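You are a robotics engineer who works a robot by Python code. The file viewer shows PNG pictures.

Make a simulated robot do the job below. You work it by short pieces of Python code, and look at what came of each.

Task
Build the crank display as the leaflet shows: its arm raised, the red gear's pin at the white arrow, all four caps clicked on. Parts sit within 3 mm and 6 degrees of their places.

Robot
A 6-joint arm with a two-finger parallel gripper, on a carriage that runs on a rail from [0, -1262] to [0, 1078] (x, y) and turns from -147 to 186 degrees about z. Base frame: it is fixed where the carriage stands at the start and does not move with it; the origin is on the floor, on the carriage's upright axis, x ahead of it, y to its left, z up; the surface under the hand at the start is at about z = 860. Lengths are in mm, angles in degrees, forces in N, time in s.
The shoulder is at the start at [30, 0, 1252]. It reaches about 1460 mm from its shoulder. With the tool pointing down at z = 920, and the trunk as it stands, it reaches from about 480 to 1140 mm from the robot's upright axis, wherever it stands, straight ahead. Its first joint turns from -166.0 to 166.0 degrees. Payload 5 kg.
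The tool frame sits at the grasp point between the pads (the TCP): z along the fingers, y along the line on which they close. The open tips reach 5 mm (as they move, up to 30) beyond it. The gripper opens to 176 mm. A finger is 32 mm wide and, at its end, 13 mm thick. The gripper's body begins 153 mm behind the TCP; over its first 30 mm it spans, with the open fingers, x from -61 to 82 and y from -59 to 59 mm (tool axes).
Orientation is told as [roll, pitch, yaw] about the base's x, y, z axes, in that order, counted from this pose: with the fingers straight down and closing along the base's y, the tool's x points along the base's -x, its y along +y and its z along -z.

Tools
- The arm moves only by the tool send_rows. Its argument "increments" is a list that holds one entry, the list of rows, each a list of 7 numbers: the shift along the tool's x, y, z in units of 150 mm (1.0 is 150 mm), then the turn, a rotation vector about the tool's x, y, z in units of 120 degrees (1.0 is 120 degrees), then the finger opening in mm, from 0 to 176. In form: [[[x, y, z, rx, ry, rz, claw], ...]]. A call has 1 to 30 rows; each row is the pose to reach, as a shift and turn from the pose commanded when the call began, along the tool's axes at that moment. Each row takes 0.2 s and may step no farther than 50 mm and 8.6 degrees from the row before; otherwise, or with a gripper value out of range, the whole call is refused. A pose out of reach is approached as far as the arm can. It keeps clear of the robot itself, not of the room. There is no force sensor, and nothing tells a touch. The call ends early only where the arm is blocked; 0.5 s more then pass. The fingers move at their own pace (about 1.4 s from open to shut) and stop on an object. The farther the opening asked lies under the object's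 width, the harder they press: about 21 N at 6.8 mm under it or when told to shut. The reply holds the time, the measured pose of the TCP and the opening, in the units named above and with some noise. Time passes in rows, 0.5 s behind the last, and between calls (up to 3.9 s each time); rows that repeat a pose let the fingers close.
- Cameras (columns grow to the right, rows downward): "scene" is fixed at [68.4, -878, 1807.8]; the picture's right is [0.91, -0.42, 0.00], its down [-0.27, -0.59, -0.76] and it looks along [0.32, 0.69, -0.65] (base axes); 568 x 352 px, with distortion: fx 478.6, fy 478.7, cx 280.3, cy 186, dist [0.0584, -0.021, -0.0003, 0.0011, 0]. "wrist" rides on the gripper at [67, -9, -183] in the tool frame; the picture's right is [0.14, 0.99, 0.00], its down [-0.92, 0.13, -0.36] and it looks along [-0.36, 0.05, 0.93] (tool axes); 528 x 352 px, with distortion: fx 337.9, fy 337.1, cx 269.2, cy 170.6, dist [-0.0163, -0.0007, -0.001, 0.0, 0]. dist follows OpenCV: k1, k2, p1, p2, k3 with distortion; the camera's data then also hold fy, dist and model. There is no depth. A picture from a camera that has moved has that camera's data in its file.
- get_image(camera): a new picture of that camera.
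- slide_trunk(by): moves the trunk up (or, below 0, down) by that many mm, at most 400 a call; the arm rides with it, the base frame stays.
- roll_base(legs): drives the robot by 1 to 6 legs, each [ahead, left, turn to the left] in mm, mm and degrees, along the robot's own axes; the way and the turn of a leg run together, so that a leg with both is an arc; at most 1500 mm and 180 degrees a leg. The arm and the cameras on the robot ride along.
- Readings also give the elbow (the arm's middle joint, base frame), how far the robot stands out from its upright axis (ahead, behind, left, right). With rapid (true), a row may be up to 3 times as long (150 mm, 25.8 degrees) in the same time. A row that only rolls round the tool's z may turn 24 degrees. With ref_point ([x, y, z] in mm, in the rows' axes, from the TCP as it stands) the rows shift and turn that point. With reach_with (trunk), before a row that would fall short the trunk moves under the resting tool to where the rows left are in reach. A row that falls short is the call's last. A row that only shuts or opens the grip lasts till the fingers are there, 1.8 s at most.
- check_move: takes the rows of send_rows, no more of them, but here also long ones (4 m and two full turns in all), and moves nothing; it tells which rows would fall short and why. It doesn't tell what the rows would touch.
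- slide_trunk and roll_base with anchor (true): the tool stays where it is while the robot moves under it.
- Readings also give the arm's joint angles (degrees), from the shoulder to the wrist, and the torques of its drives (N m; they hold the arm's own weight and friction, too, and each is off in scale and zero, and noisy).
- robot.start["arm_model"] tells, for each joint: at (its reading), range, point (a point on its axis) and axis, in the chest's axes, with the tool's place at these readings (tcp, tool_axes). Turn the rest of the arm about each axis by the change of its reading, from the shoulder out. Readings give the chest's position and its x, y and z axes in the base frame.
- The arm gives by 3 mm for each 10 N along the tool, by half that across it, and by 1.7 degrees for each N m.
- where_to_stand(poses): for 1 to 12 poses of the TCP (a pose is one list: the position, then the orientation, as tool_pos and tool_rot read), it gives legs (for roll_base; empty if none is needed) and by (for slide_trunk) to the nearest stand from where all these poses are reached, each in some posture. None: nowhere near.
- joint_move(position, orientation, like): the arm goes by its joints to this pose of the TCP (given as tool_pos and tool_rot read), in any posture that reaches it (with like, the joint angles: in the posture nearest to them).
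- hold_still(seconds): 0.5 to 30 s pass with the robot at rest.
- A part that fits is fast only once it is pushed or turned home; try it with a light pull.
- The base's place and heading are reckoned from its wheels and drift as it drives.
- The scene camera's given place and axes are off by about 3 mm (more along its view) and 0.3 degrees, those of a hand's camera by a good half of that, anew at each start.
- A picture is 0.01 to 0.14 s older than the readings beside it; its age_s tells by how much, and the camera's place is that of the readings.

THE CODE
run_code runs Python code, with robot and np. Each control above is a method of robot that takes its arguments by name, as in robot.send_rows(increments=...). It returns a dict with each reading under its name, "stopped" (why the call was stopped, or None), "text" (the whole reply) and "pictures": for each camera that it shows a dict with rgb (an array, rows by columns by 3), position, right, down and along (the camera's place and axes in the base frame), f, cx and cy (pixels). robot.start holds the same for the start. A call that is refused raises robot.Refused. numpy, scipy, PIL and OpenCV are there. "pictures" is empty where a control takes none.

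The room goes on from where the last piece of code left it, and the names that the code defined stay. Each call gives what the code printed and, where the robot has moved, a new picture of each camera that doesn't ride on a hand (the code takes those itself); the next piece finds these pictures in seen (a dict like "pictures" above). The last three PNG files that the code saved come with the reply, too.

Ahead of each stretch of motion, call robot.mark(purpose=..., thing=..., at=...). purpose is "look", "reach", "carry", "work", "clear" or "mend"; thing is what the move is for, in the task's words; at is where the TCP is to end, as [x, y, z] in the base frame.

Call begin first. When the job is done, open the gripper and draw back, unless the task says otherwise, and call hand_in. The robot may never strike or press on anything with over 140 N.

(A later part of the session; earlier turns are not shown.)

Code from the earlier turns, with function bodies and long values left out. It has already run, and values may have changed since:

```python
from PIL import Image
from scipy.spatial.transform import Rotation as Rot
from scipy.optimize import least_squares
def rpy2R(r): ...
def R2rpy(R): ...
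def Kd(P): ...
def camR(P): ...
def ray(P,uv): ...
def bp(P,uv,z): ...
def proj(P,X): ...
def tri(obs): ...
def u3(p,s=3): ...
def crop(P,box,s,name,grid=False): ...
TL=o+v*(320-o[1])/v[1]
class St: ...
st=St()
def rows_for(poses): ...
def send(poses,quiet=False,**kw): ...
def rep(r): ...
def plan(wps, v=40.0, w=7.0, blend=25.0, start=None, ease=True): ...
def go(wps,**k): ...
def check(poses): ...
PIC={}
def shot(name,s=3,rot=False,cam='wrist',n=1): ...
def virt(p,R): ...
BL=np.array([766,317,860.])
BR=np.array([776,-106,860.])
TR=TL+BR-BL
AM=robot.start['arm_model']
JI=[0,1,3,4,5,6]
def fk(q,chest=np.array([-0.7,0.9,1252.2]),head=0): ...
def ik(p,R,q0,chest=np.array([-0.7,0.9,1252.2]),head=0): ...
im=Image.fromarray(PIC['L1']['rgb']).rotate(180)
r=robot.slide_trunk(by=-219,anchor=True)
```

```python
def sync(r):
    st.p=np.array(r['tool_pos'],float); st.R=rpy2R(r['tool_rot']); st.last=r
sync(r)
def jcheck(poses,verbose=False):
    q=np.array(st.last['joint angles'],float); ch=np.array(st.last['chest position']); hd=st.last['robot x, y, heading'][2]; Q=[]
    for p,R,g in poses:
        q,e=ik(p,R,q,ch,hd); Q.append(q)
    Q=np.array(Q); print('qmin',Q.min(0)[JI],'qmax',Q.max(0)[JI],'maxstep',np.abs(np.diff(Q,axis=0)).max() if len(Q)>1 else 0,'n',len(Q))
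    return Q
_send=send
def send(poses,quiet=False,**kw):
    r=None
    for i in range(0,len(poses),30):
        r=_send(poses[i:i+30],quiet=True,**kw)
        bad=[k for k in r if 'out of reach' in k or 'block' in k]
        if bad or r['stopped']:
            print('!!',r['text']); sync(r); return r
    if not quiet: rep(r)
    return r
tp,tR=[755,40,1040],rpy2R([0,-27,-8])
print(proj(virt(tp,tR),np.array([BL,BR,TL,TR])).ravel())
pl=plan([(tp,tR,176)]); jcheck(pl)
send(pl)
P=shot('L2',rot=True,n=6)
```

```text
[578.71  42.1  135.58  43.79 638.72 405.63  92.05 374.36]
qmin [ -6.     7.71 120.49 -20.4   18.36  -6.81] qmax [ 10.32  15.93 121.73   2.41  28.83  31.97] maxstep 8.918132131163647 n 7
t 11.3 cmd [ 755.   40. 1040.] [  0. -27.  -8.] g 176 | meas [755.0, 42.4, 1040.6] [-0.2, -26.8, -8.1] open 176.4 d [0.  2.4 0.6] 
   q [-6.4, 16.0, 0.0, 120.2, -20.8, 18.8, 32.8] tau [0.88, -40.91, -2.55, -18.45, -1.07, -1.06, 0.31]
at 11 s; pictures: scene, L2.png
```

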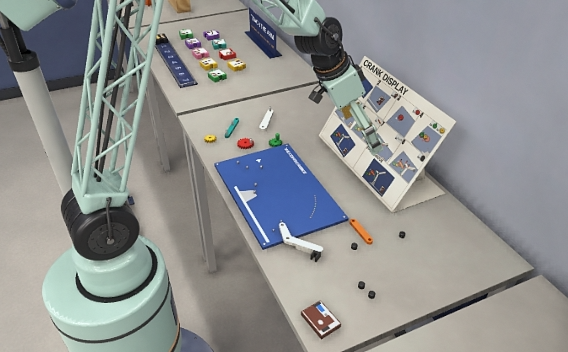

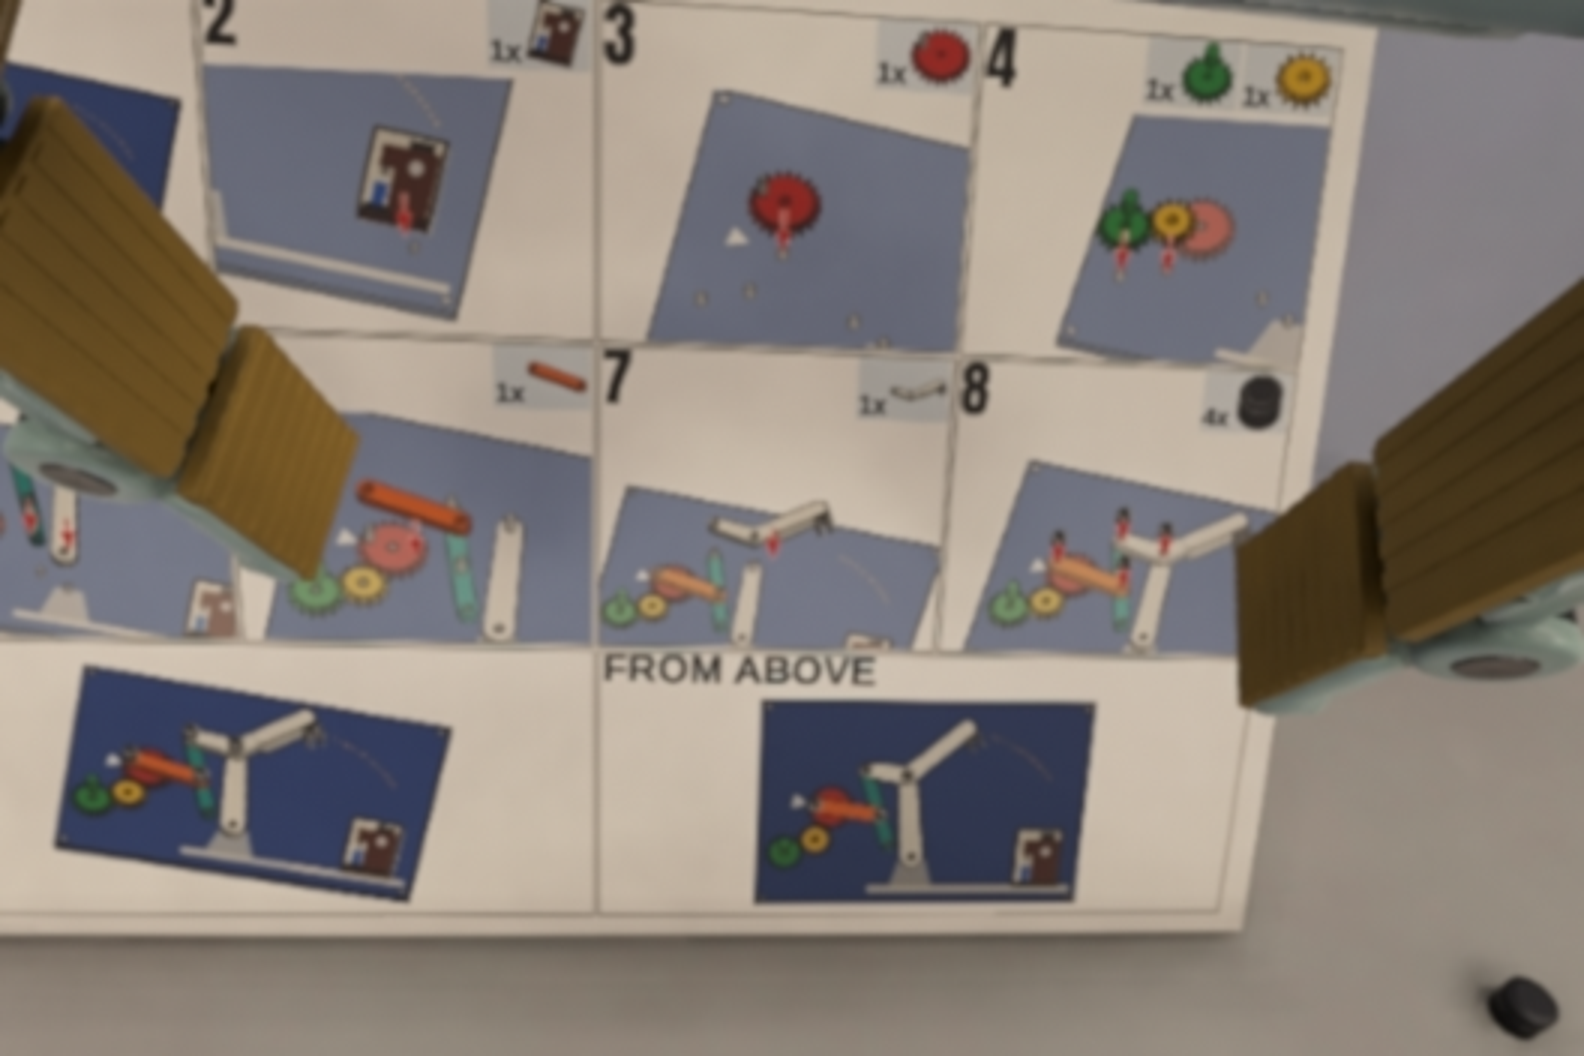

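```python
im=Image.fromarray(PIC['L2']['rgb']).rotate(180)
im.crop((245,225,375,310)).resize((130*11,85*11),Image.LANCZOS).save('a.png')
im.crop((10,215,160,305)).resize((150*10,90*10),Image.LANCZOS).save('b.png')
im.crop((90,110,420,222)).resize((330*5,112*5),Image.LANCZOS).save('c.png')
```

```text
at 11 s; pictures: a.png, b.png, c.png
```

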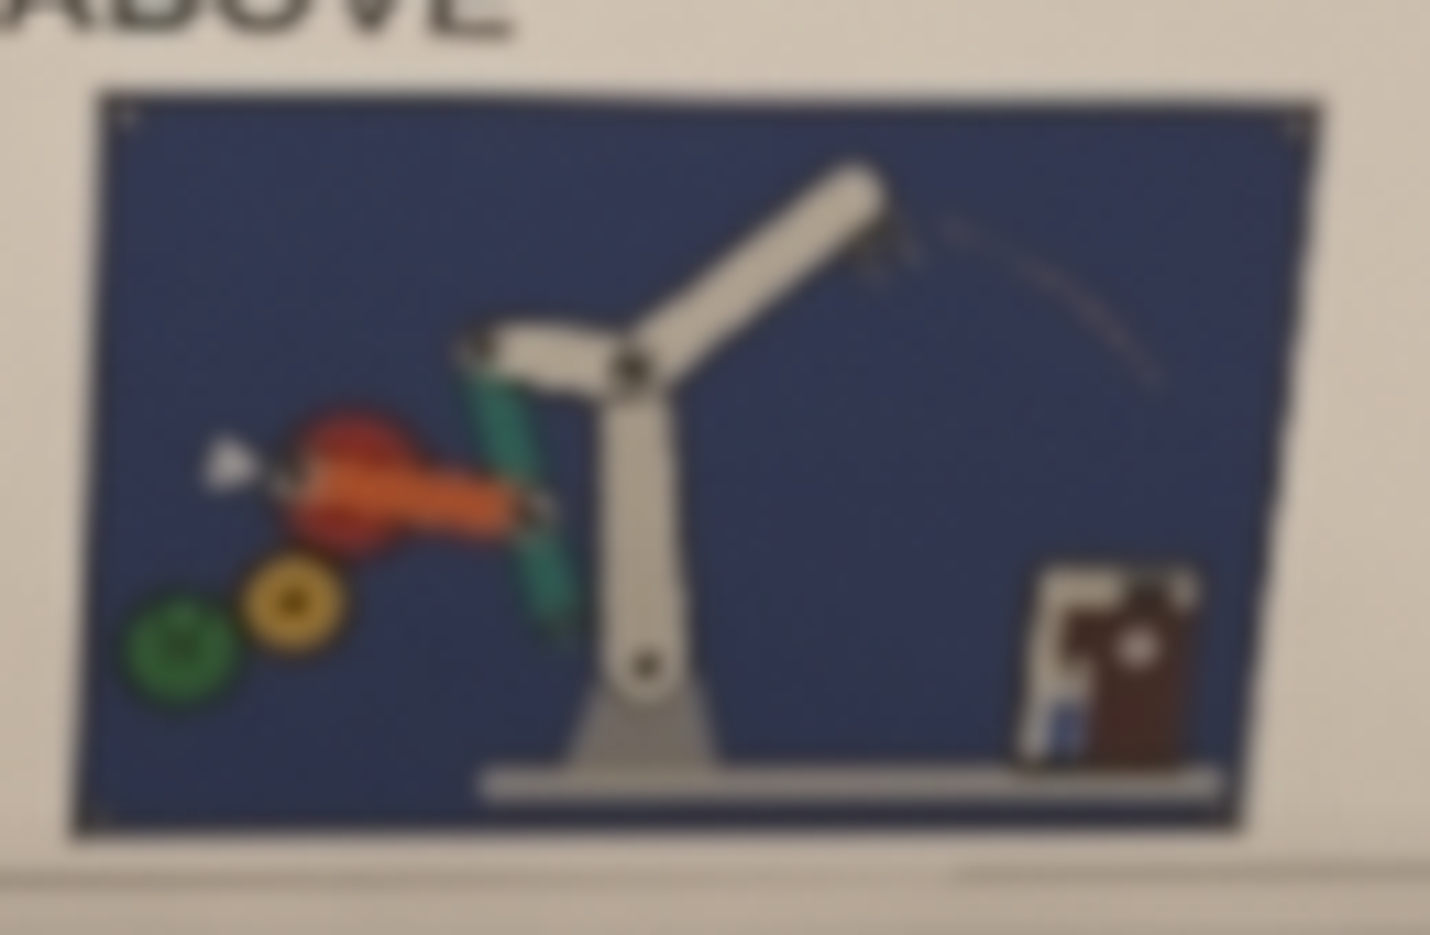

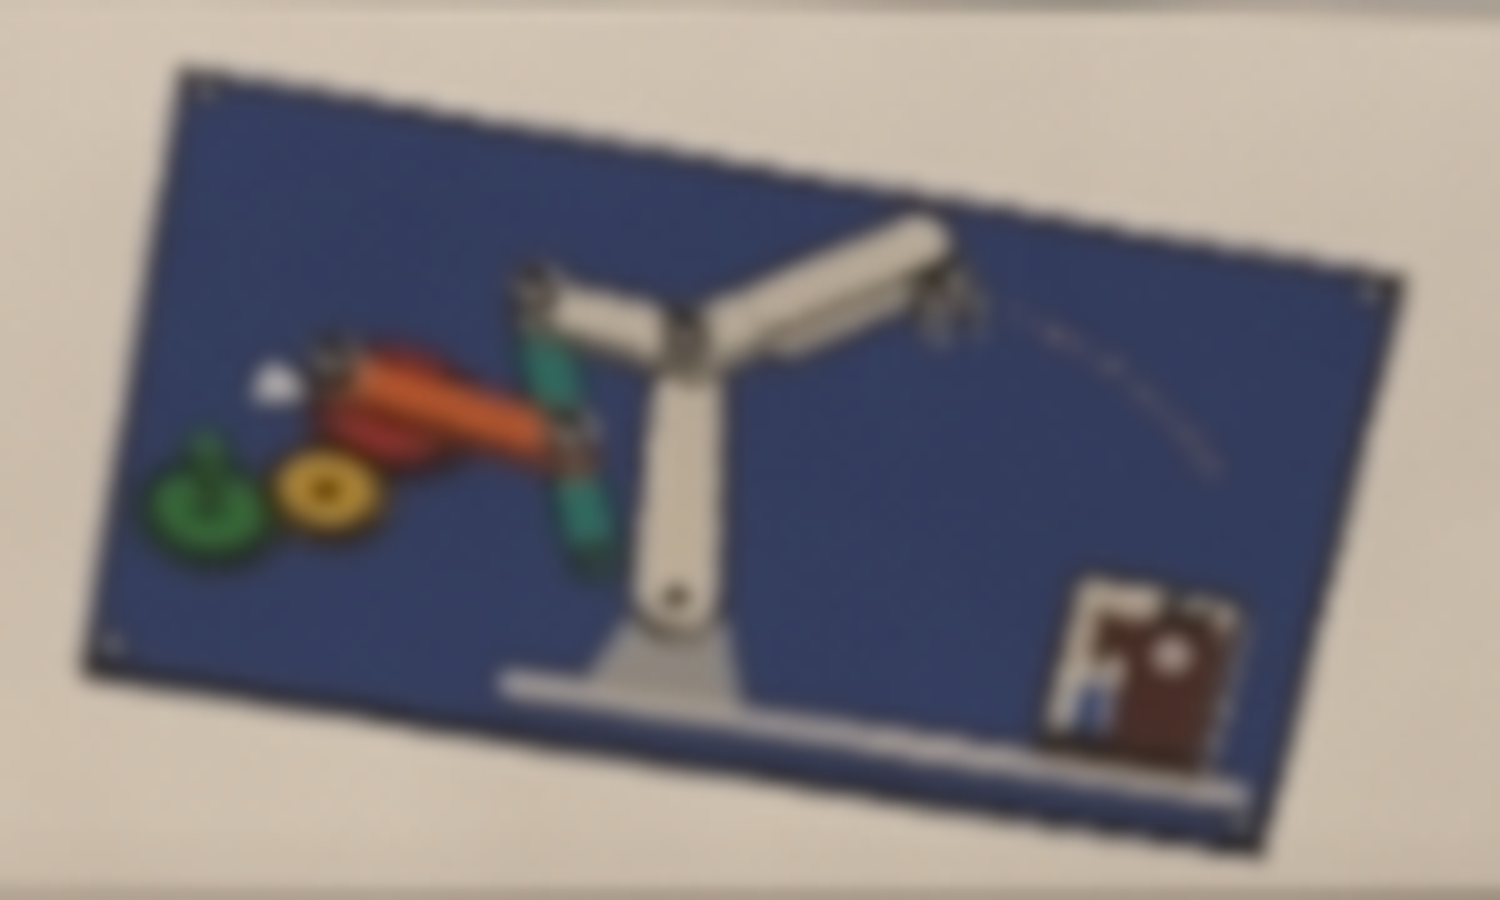

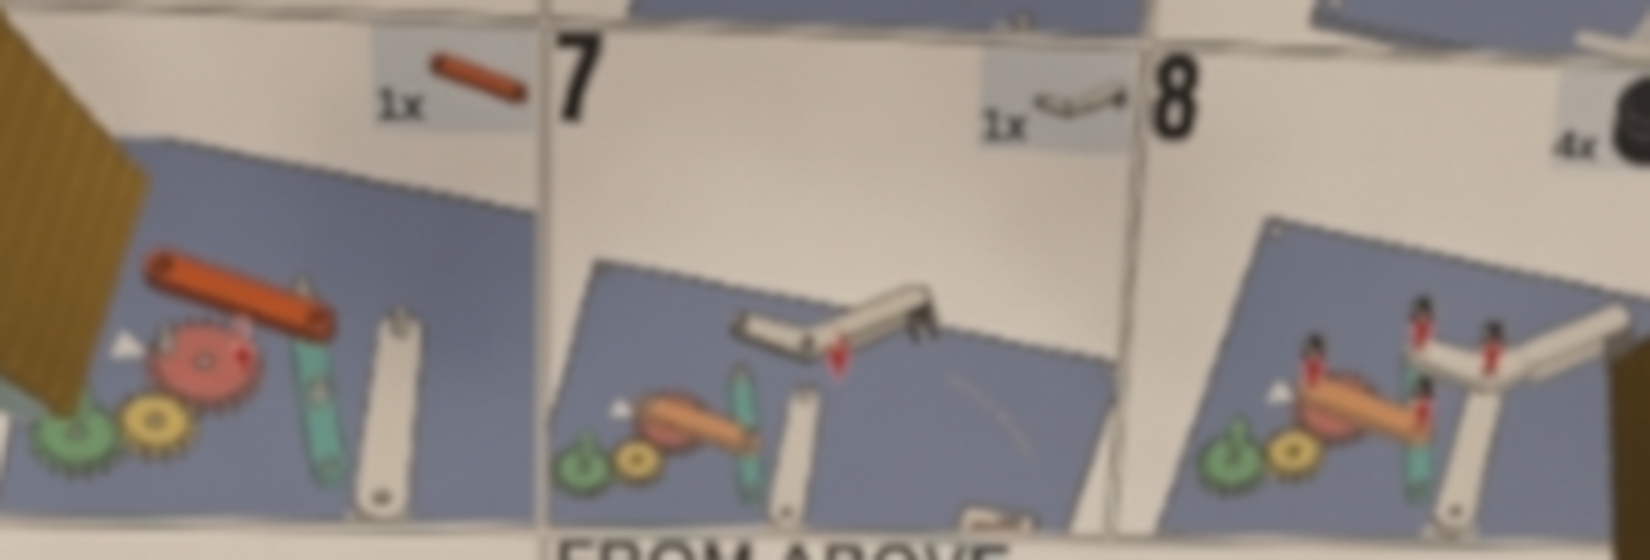

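```python
robot.mark(purpose='look',thing='leaflet',at=[755,215,1040])
pl=plan([([755,215,1040],rpy2R([0,-27,-8]),176)]); jcheck(pl)
send(pl)
P=shot('L3',rot=True,n=6)
im=Image.fromarray(PIC['L3']['rgb']).rotate(180)
im.crop((110,100,380,225)).resize((270*6,125*6),Image.LANCZOS).save('a.png')
S2=shot('S2',cam='scene',n=8)
```

```text
qmin [-22.27  16.01 115.4  -32.28  18.61  33.7 ] qmax [ -6.87  19.01 120.38 -21.41  25.37  57.19] maxstep 5.73267525355341 n 7
t 13.2 cmd [ 755.  215. 1040.] [  0. -27.  -8.] g 176 | meas [755.4, 216.2, 1039.1] [-0.2, -26.9, -8.1] open 175.7 d [ 0.4  1.2 -0.9] 
   q [-22.4, 19.1, 0.0, 115.2, -32.2, 25.6, 57.3] tau [0.4, -46.55, -1.68, -18.16, -1.01, -0.68, 0.03]
at 13 s; pictures: scene, L3.png, a.png, S2.png
```

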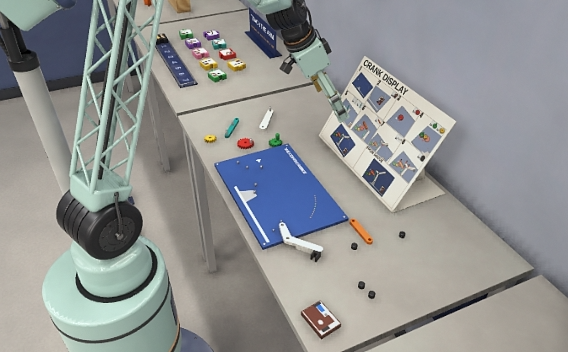

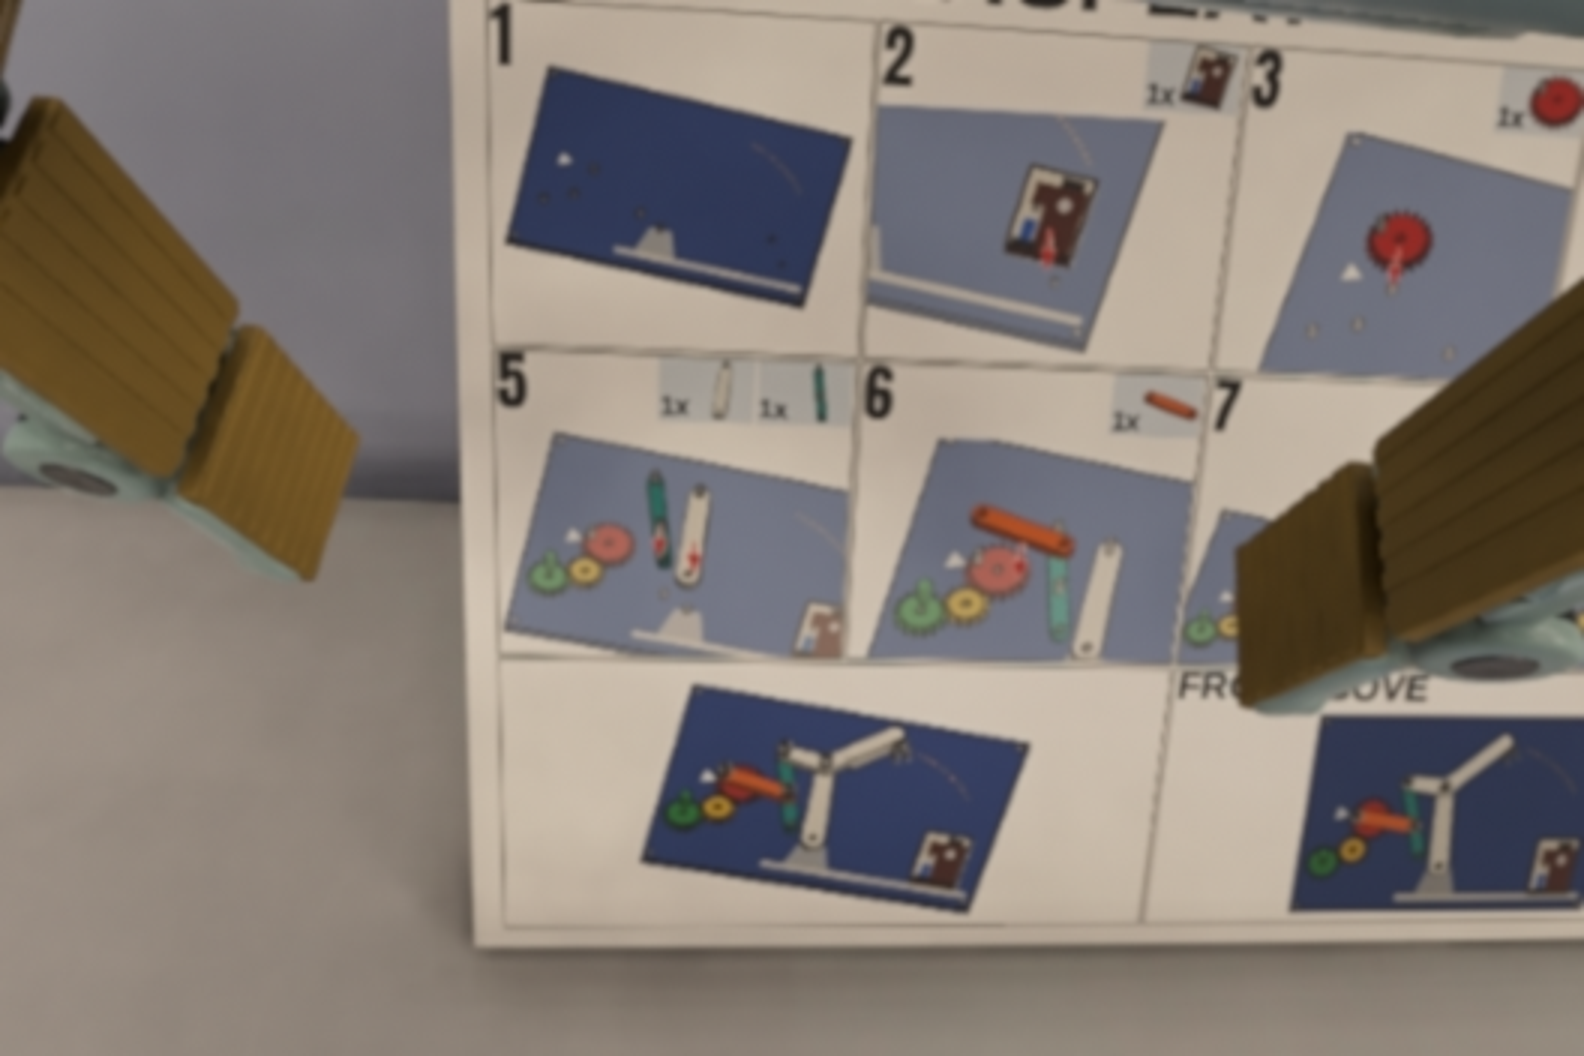

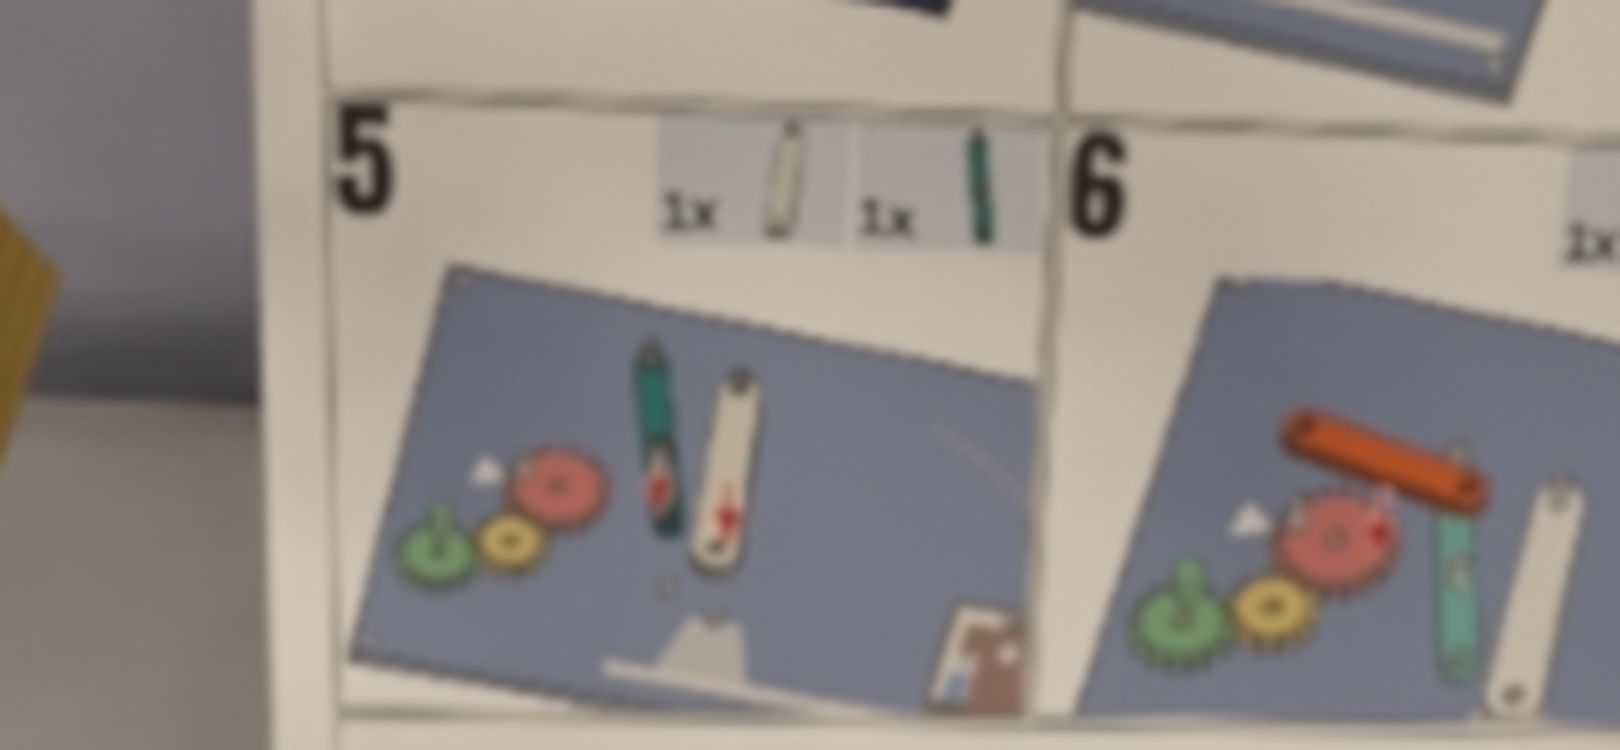

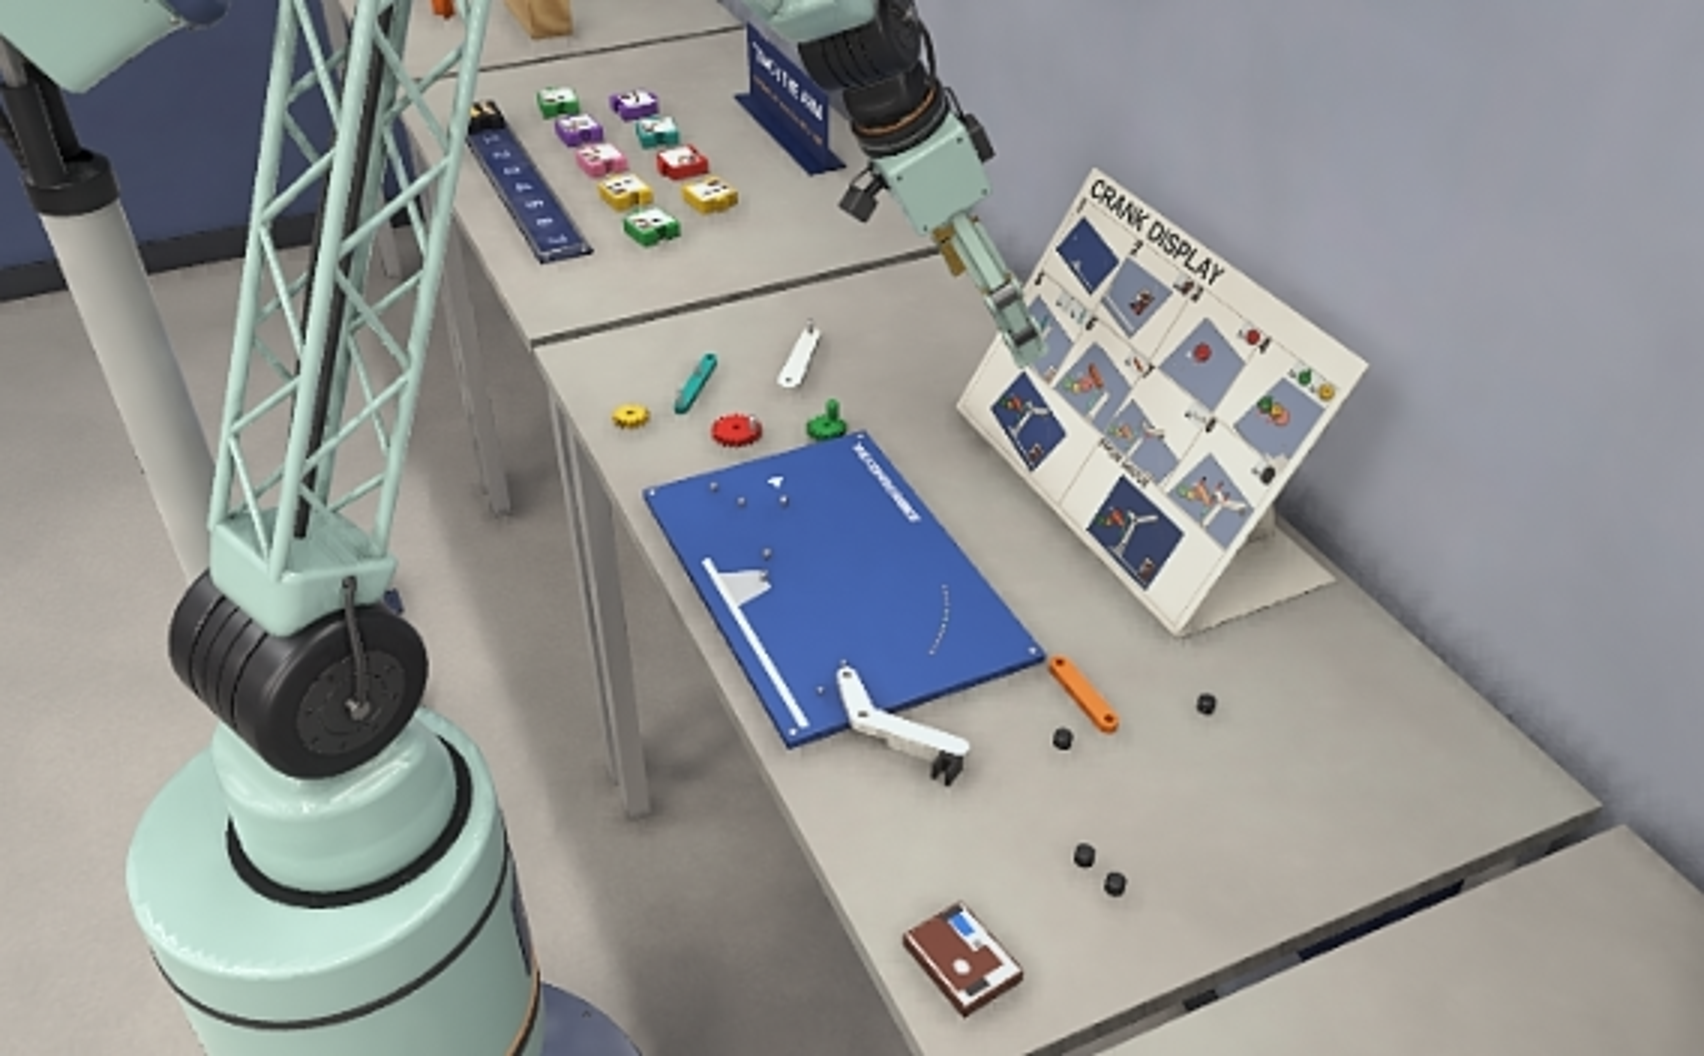

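```python
robot.mark(purpose='look',thing='board pins and gears',at=[500,280,1000])
tp,tR=[500,280,1000],rpy2R([0,8,-8])
print(bp(virt(tp,tR),[(0,0),(528,0),(0,352),(528,352),(115,170),(410,170)],865))
pl=plan([(tp,tR,176)]); jcheck(pl)
send(pl)
Ps=[robot.get_image(camera='wrist')['pictures']['wrist'] for i in range(6)]
print(np.array([q['position'] for q in Ps]), np.array([q['along'] for q in Ps])*100)
P=shot('B1',rot=True,n=8)
```

```text
[[378.61  45.44 865.  ]
 [377.48 518.36 865.  ]
 [745.77 -23.46 865.  ]
 [757.58 587.26 865.  ]
 [533.6  131.18 865.  ]
 [535.56 423.92 865.  ]]
qmin [-27.91  16.48 115.54 -29.89  26.25  31.65] qmax [-22.49  18.75 120.31   6.16  49.63  55.22] maxstep 6.93283524892988 n 9
t 15.5 cmd [ 500.  280. 1000.] [ 0.  8. -8.] g 176 | meas [499.0, 280.8, 1000.8] [-0.1, 7.7, -8.0] open 176.2 d [-1.   0.8  0.8] 
   q [-28.1, 16.7, 0.0, 120.4, 5.9, 49.4, 32.1] tau [0.71, -41.55, -1.17, -15.71, -0.12, 0.32, 0.06]
[[ 458.   277.9 1189.9]
 [ 458.   277.9 1189.9]
 [ 458.   277.9 1189.9]
 [ 458.   277.9 1189.9]
 [ 458.   277.9 1189.9]
 [ 458.   277.9 1189.9]] [[ 23.35   1.6  -97.22]
 [ 23.35   1.6  -97.22]
 [ 23.35   1.6  -97.22]
 [ 23.35   1.6  -97.22]
 [ 23.35   1.6  -97.22]
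 [ 23.35   1.6  -97.22]]
at 15 s; pictures: scene, B1.png
```

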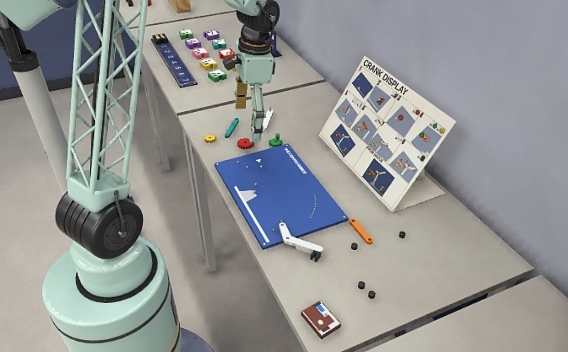

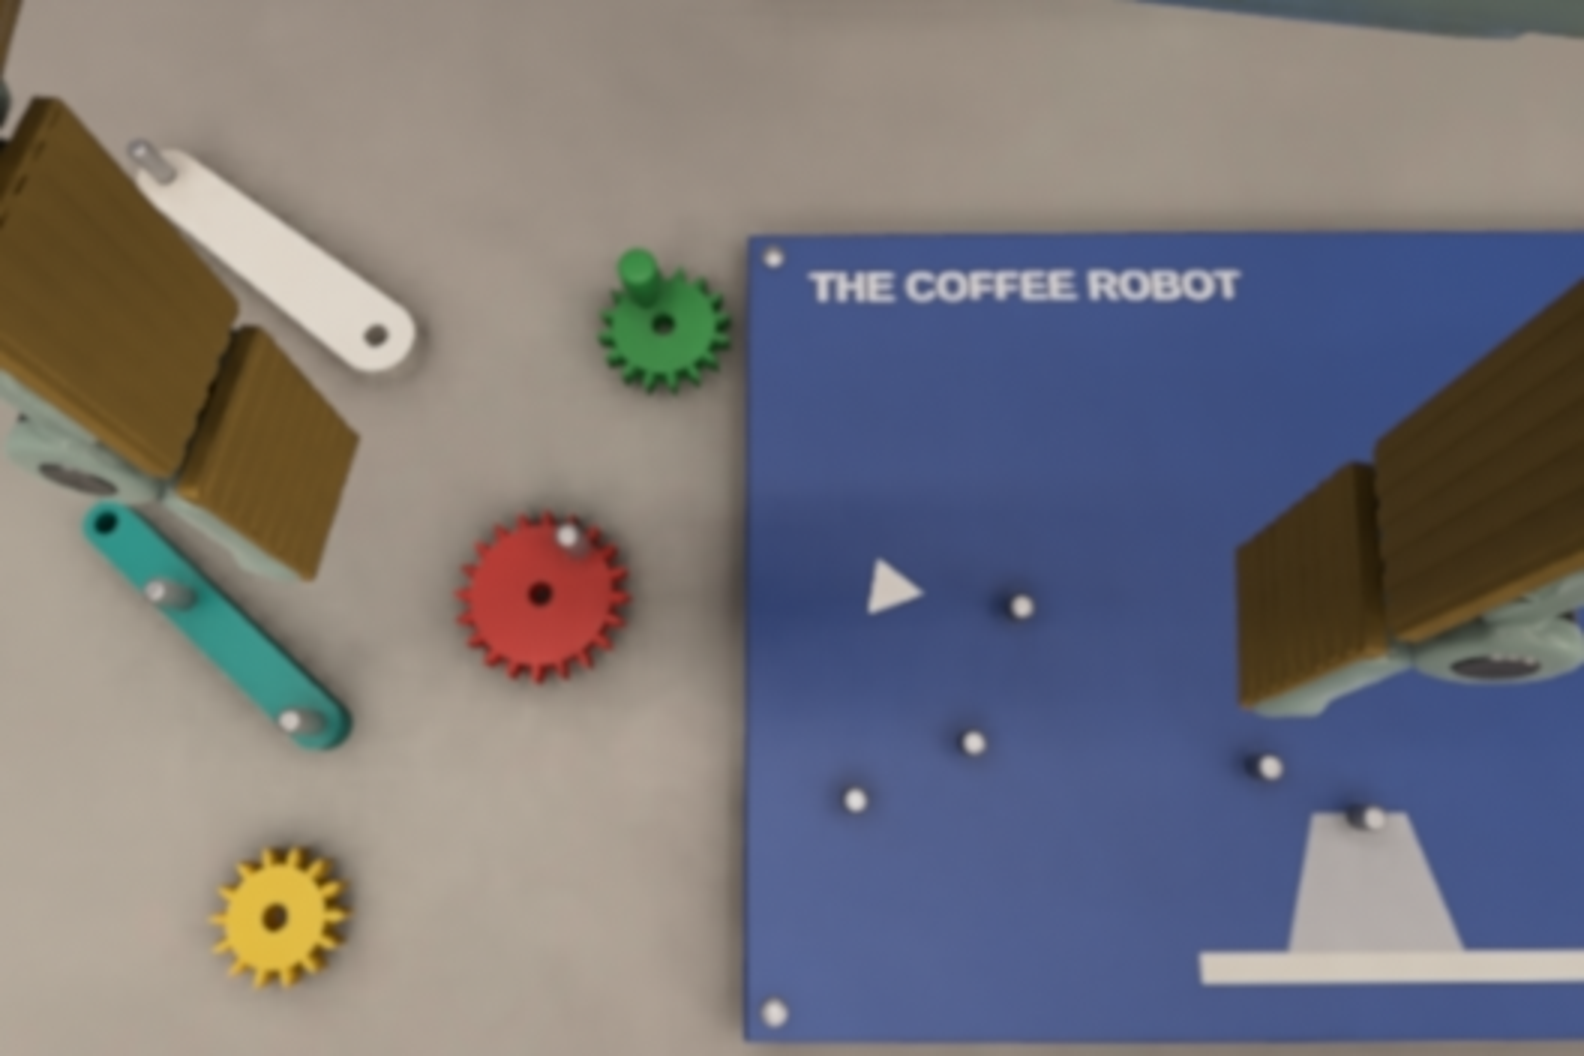

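```python
robot.mark(purpose='look',thing='board pins for the machine tile',at=[480,-50,980])
pl=plan([([500,140,1000],rpy2R([0,0,-45]),176)]); jcheck(pl); send(pl)
P=shot('B2',n=4)
pl=plan([([480,-50,980],rpy2R([0,0,-80]),176)]); jcheck(pl); send(pl)
P=shot('B3',n=4)
for k in ('B1','B2','B3'): print(PIC[k]['position'])
```

```text
qmin [-27.46   9.83 120.84   0.01  39.65  32.83] qmax [-16.55  16.38 130.53   6.    49.15  61.55] maxstep 5.123857576108428 n 8
!! clock: 16.1
tool_pos: [500.2, 268.3, 999.9]
tool_rot: [0.0, 7.3, -11.8]
opening: 176.2
joint angles: [-26.9, 16.0, 0.0, 121.5, 6.1, 48.3, 34.5]
joint torques: [0.33, -39.46, -0.85, -15.95, 0.12, 0.44, -0.09]
elbow: [226.7, 100.7, 1646.8]
out of reach, approached as far as the arm can: row 2 (row 2: the arm would meet the robot's body; short by 10.0 mm and 3.0 degrees)
joints allow a turn about the tool's z of: [130.0, -200.0]
trunk travel left (down, up): [0.0, 350.0]
robot x, y, heading: [0.2, -0.7, 0.0]
stands out: [611.0, 247.0, 1308.0, 1492.0]
chest position: [0.1, 0.3, 1034.2]
chest axes: [[1.0, -0.0001, 0.0], [0.0001, 1.0, 0.0002], [0.0, -0.0002, 1.0]]
qmin [-26.2    8.68 122.07   0.01  35.55  35.45] qmax [  6.38  15.65 135.77   6.03  48.01  73.61] maxstep 4.109037152625916 n 12
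!! clock: 16.4
tool_pos: [500.2, 266.8, 998.7]
tool_rot: [-0.2, 7.2, -11.7]
opening: 176.2
joint angles: [-26.9, 15.9, 0.0, 121.5, 5.8, 48.4, 34.7]
joint torques: [1.05, -39.67, -1.46, -15.43, -0.15, 0.39, -0.1]
elbow: [227.2, 100.0, 1647.8]
out of reach, approached as far as the arm can: row 1 (row 1: the arm would meet the robot's body; short by 7.0 mm and 1.0 degrees)
joints allow a turn about the tool's z of: [130.0, -200.0]
trunk travel left (down, up): [0.0, 350.0]
robot x, y, heading: [0.2, -0.6, 0.0]
stands out: [610.0, 247.0, 1308.0, 1492.0]
chest position: [0.1, 0.4, 1034.1]
chest axes: [[1.0, 0.0, 0.0], [0.0, 1.0, 0.0001], [0.0, -0.0001, 1.0]]
[ 458.   277.9 1189.9]
[ 456.6  268.  1189.8]
[ 456.2  267.8 1189.6]
at 16 s; pictures: scene, B2.png, B3.png
```

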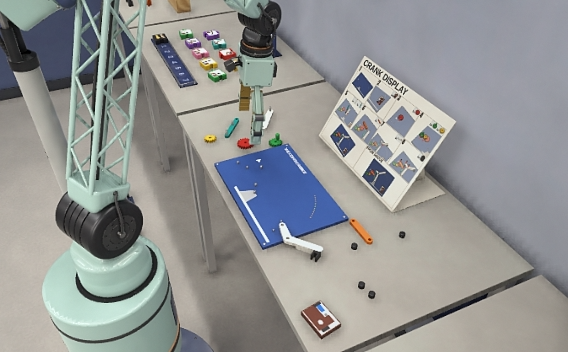

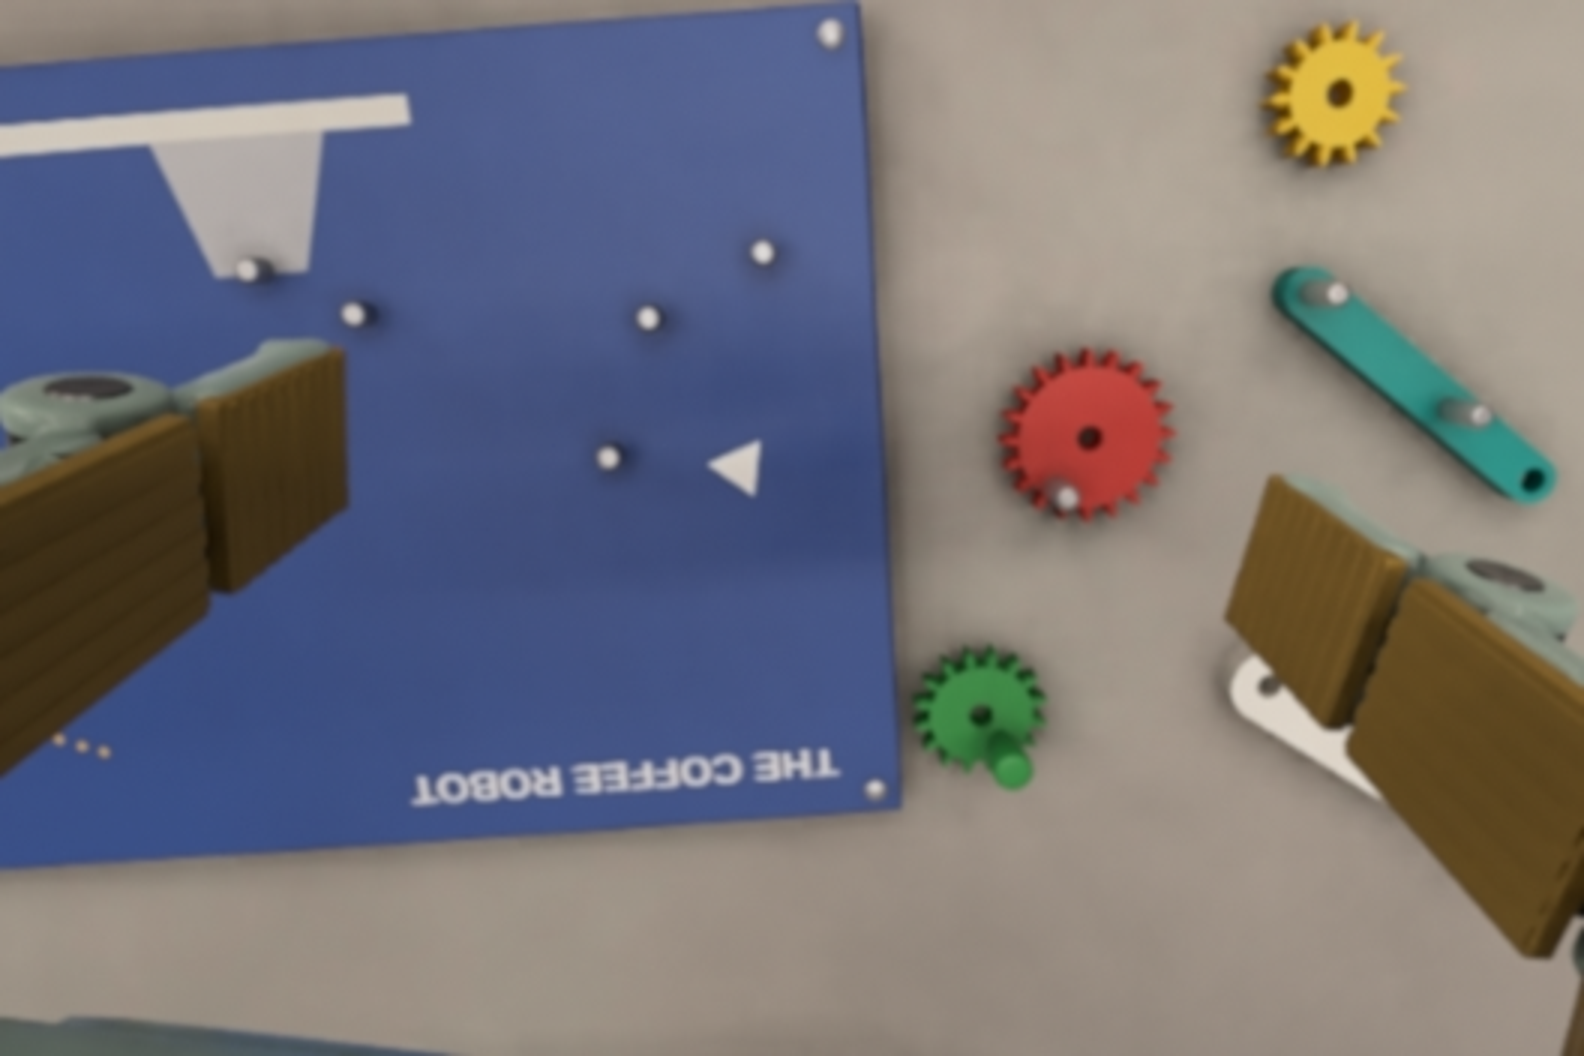

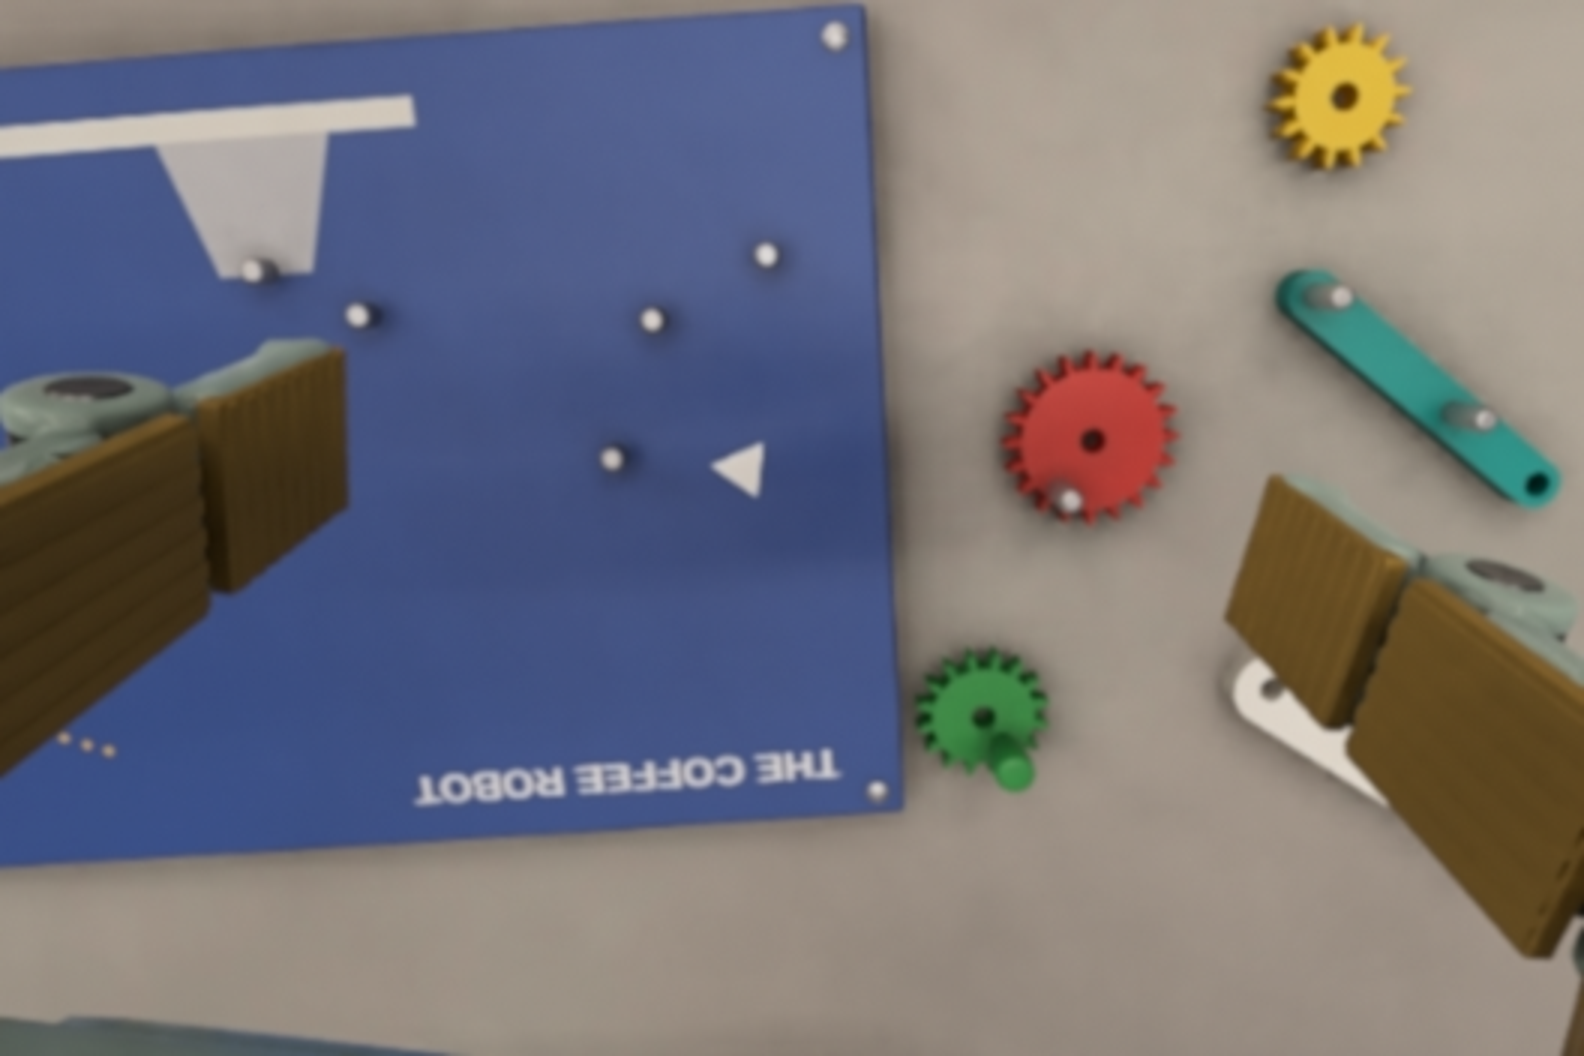

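```python
S3=shot('S3',cam='scene')
def chk(wps):
    r=robot.check_move(increments=[rows_for([(p,rpy2R(rr),176) for p,rr in wps])]); return r['text']
for p,rr in [([500,140,1000],[0,0,-45]),([500,140,1000],[0,0,0]),([500,140,900],[0,0,0]),([560,140,1000],[0,0,-45]),([600,140,1000],[0,0,-45]),([440,270,880],[0,0,0]),([500,220,880],[0,0,0]),([450,140,880],[0,0,0]),([450,-30,880],[0,0,0]),([420,-333,880],[0,0,-90])]:
    print(p,rr,ik(np.array(p),rpy2R(rr),st.last['joint angles'],np.array(st.last['chest position']))[0],chk([(p,rr)]))
```

```text
[500, 140, 1000] [0, 0, -45] [-16.54   9.84   0.   130.51   0.01  39.65  61.54] would fall short: row 1 (row 1: the arm would meet the robot's body; short by 127.0 mm and 35.0 degrees; the last pose is in reach with the trunk moved by 50.0 mm; with reach_with the robot looks for a place from which the rows are in reach)
[500, 140, 1000] [0, 0, 0] [-16.54   9.84   0.   130.51   0.01  39.65  16.54] would fall short: row 1 (row 1: the arm would meet the robot's body; short by 127.0 mm and 14.0 degrees; the last pose is in reach with the trunk moved by 50.0 mm; with reach_with the robot looks for a place from which the rows are in reach)
[500, 140, 900] [0, 0, 0] [-16.54  18.18   0.   136.09   0.01  25.73  16.53] every row is in reach
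[560, 140, 1000] [0, 0, -45] [-14.76  13.99   0.   124.19   0.01  41.82  59.75] would fall short: row 1 (row 1: the arm would meet the robot's body; short by 137.0 mm and 34.0 degrees; another posture of the arm reaches the last pose; with reach_with the robot looks for a place from which the rows are in reach)
[600, 140, 1000] [0, 0, -45] [-13.76  16.74   0.   119.75   0.01  43.51  58.76] every row is in reach
[440, 270, 880] [0, 0, 0] [-33.33  20.12   0.   136.93   0.01  22.96  33.32] would fall short: row 1 (row 1: the arm would meet the robot's body; short by 130.0 mm and 13.0 degrees; another posture of the arm reaches the last pose; with reach_with the robot looks for a place from which the rows are in reach)
[500, 220, 880] [0, 0, 0] [-25.05  21.61   0.   133.67   0.01  24.72  25.04] every row is in reach
[450, 140, 880] [0, 0, 0] [-18.39  17.6    0.   142.41   0.01  19.99  18.37] would fall short: row 1 (row 1: the arm would meet the robot's body; short by 179.0 mm and 13.0 degrees; another posture of the arm reaches the last pose; with reach_with the robot looks for a place from which the rows are in reach)
[450, -30, 880] [0, 0, 0] [  4.14  16.5    0.   144.81   0.01  18.69  -4.16] would fall short: row 1 (row 1: the arm would meet the robot's body; short by 323.0 mm and 14.0 degrees; another posture of the arm reaches the last pose; with reach_with the robot looks for a place from which the rows are in reach)
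[420, -333, 880] [0, 0, -90] [ 40.54  21.31   0.   134.34   0.01  24.36  49.45] would fall short: row 1 (row 1: the arm would meet the robot's body; short by 616.0 mm and 79.0 degrees; another posture of the arm reaches the last pose; with reach_with the robot looks for a place from which the rows are in reach)
at 16 s; pictures: scene, S3.png
```

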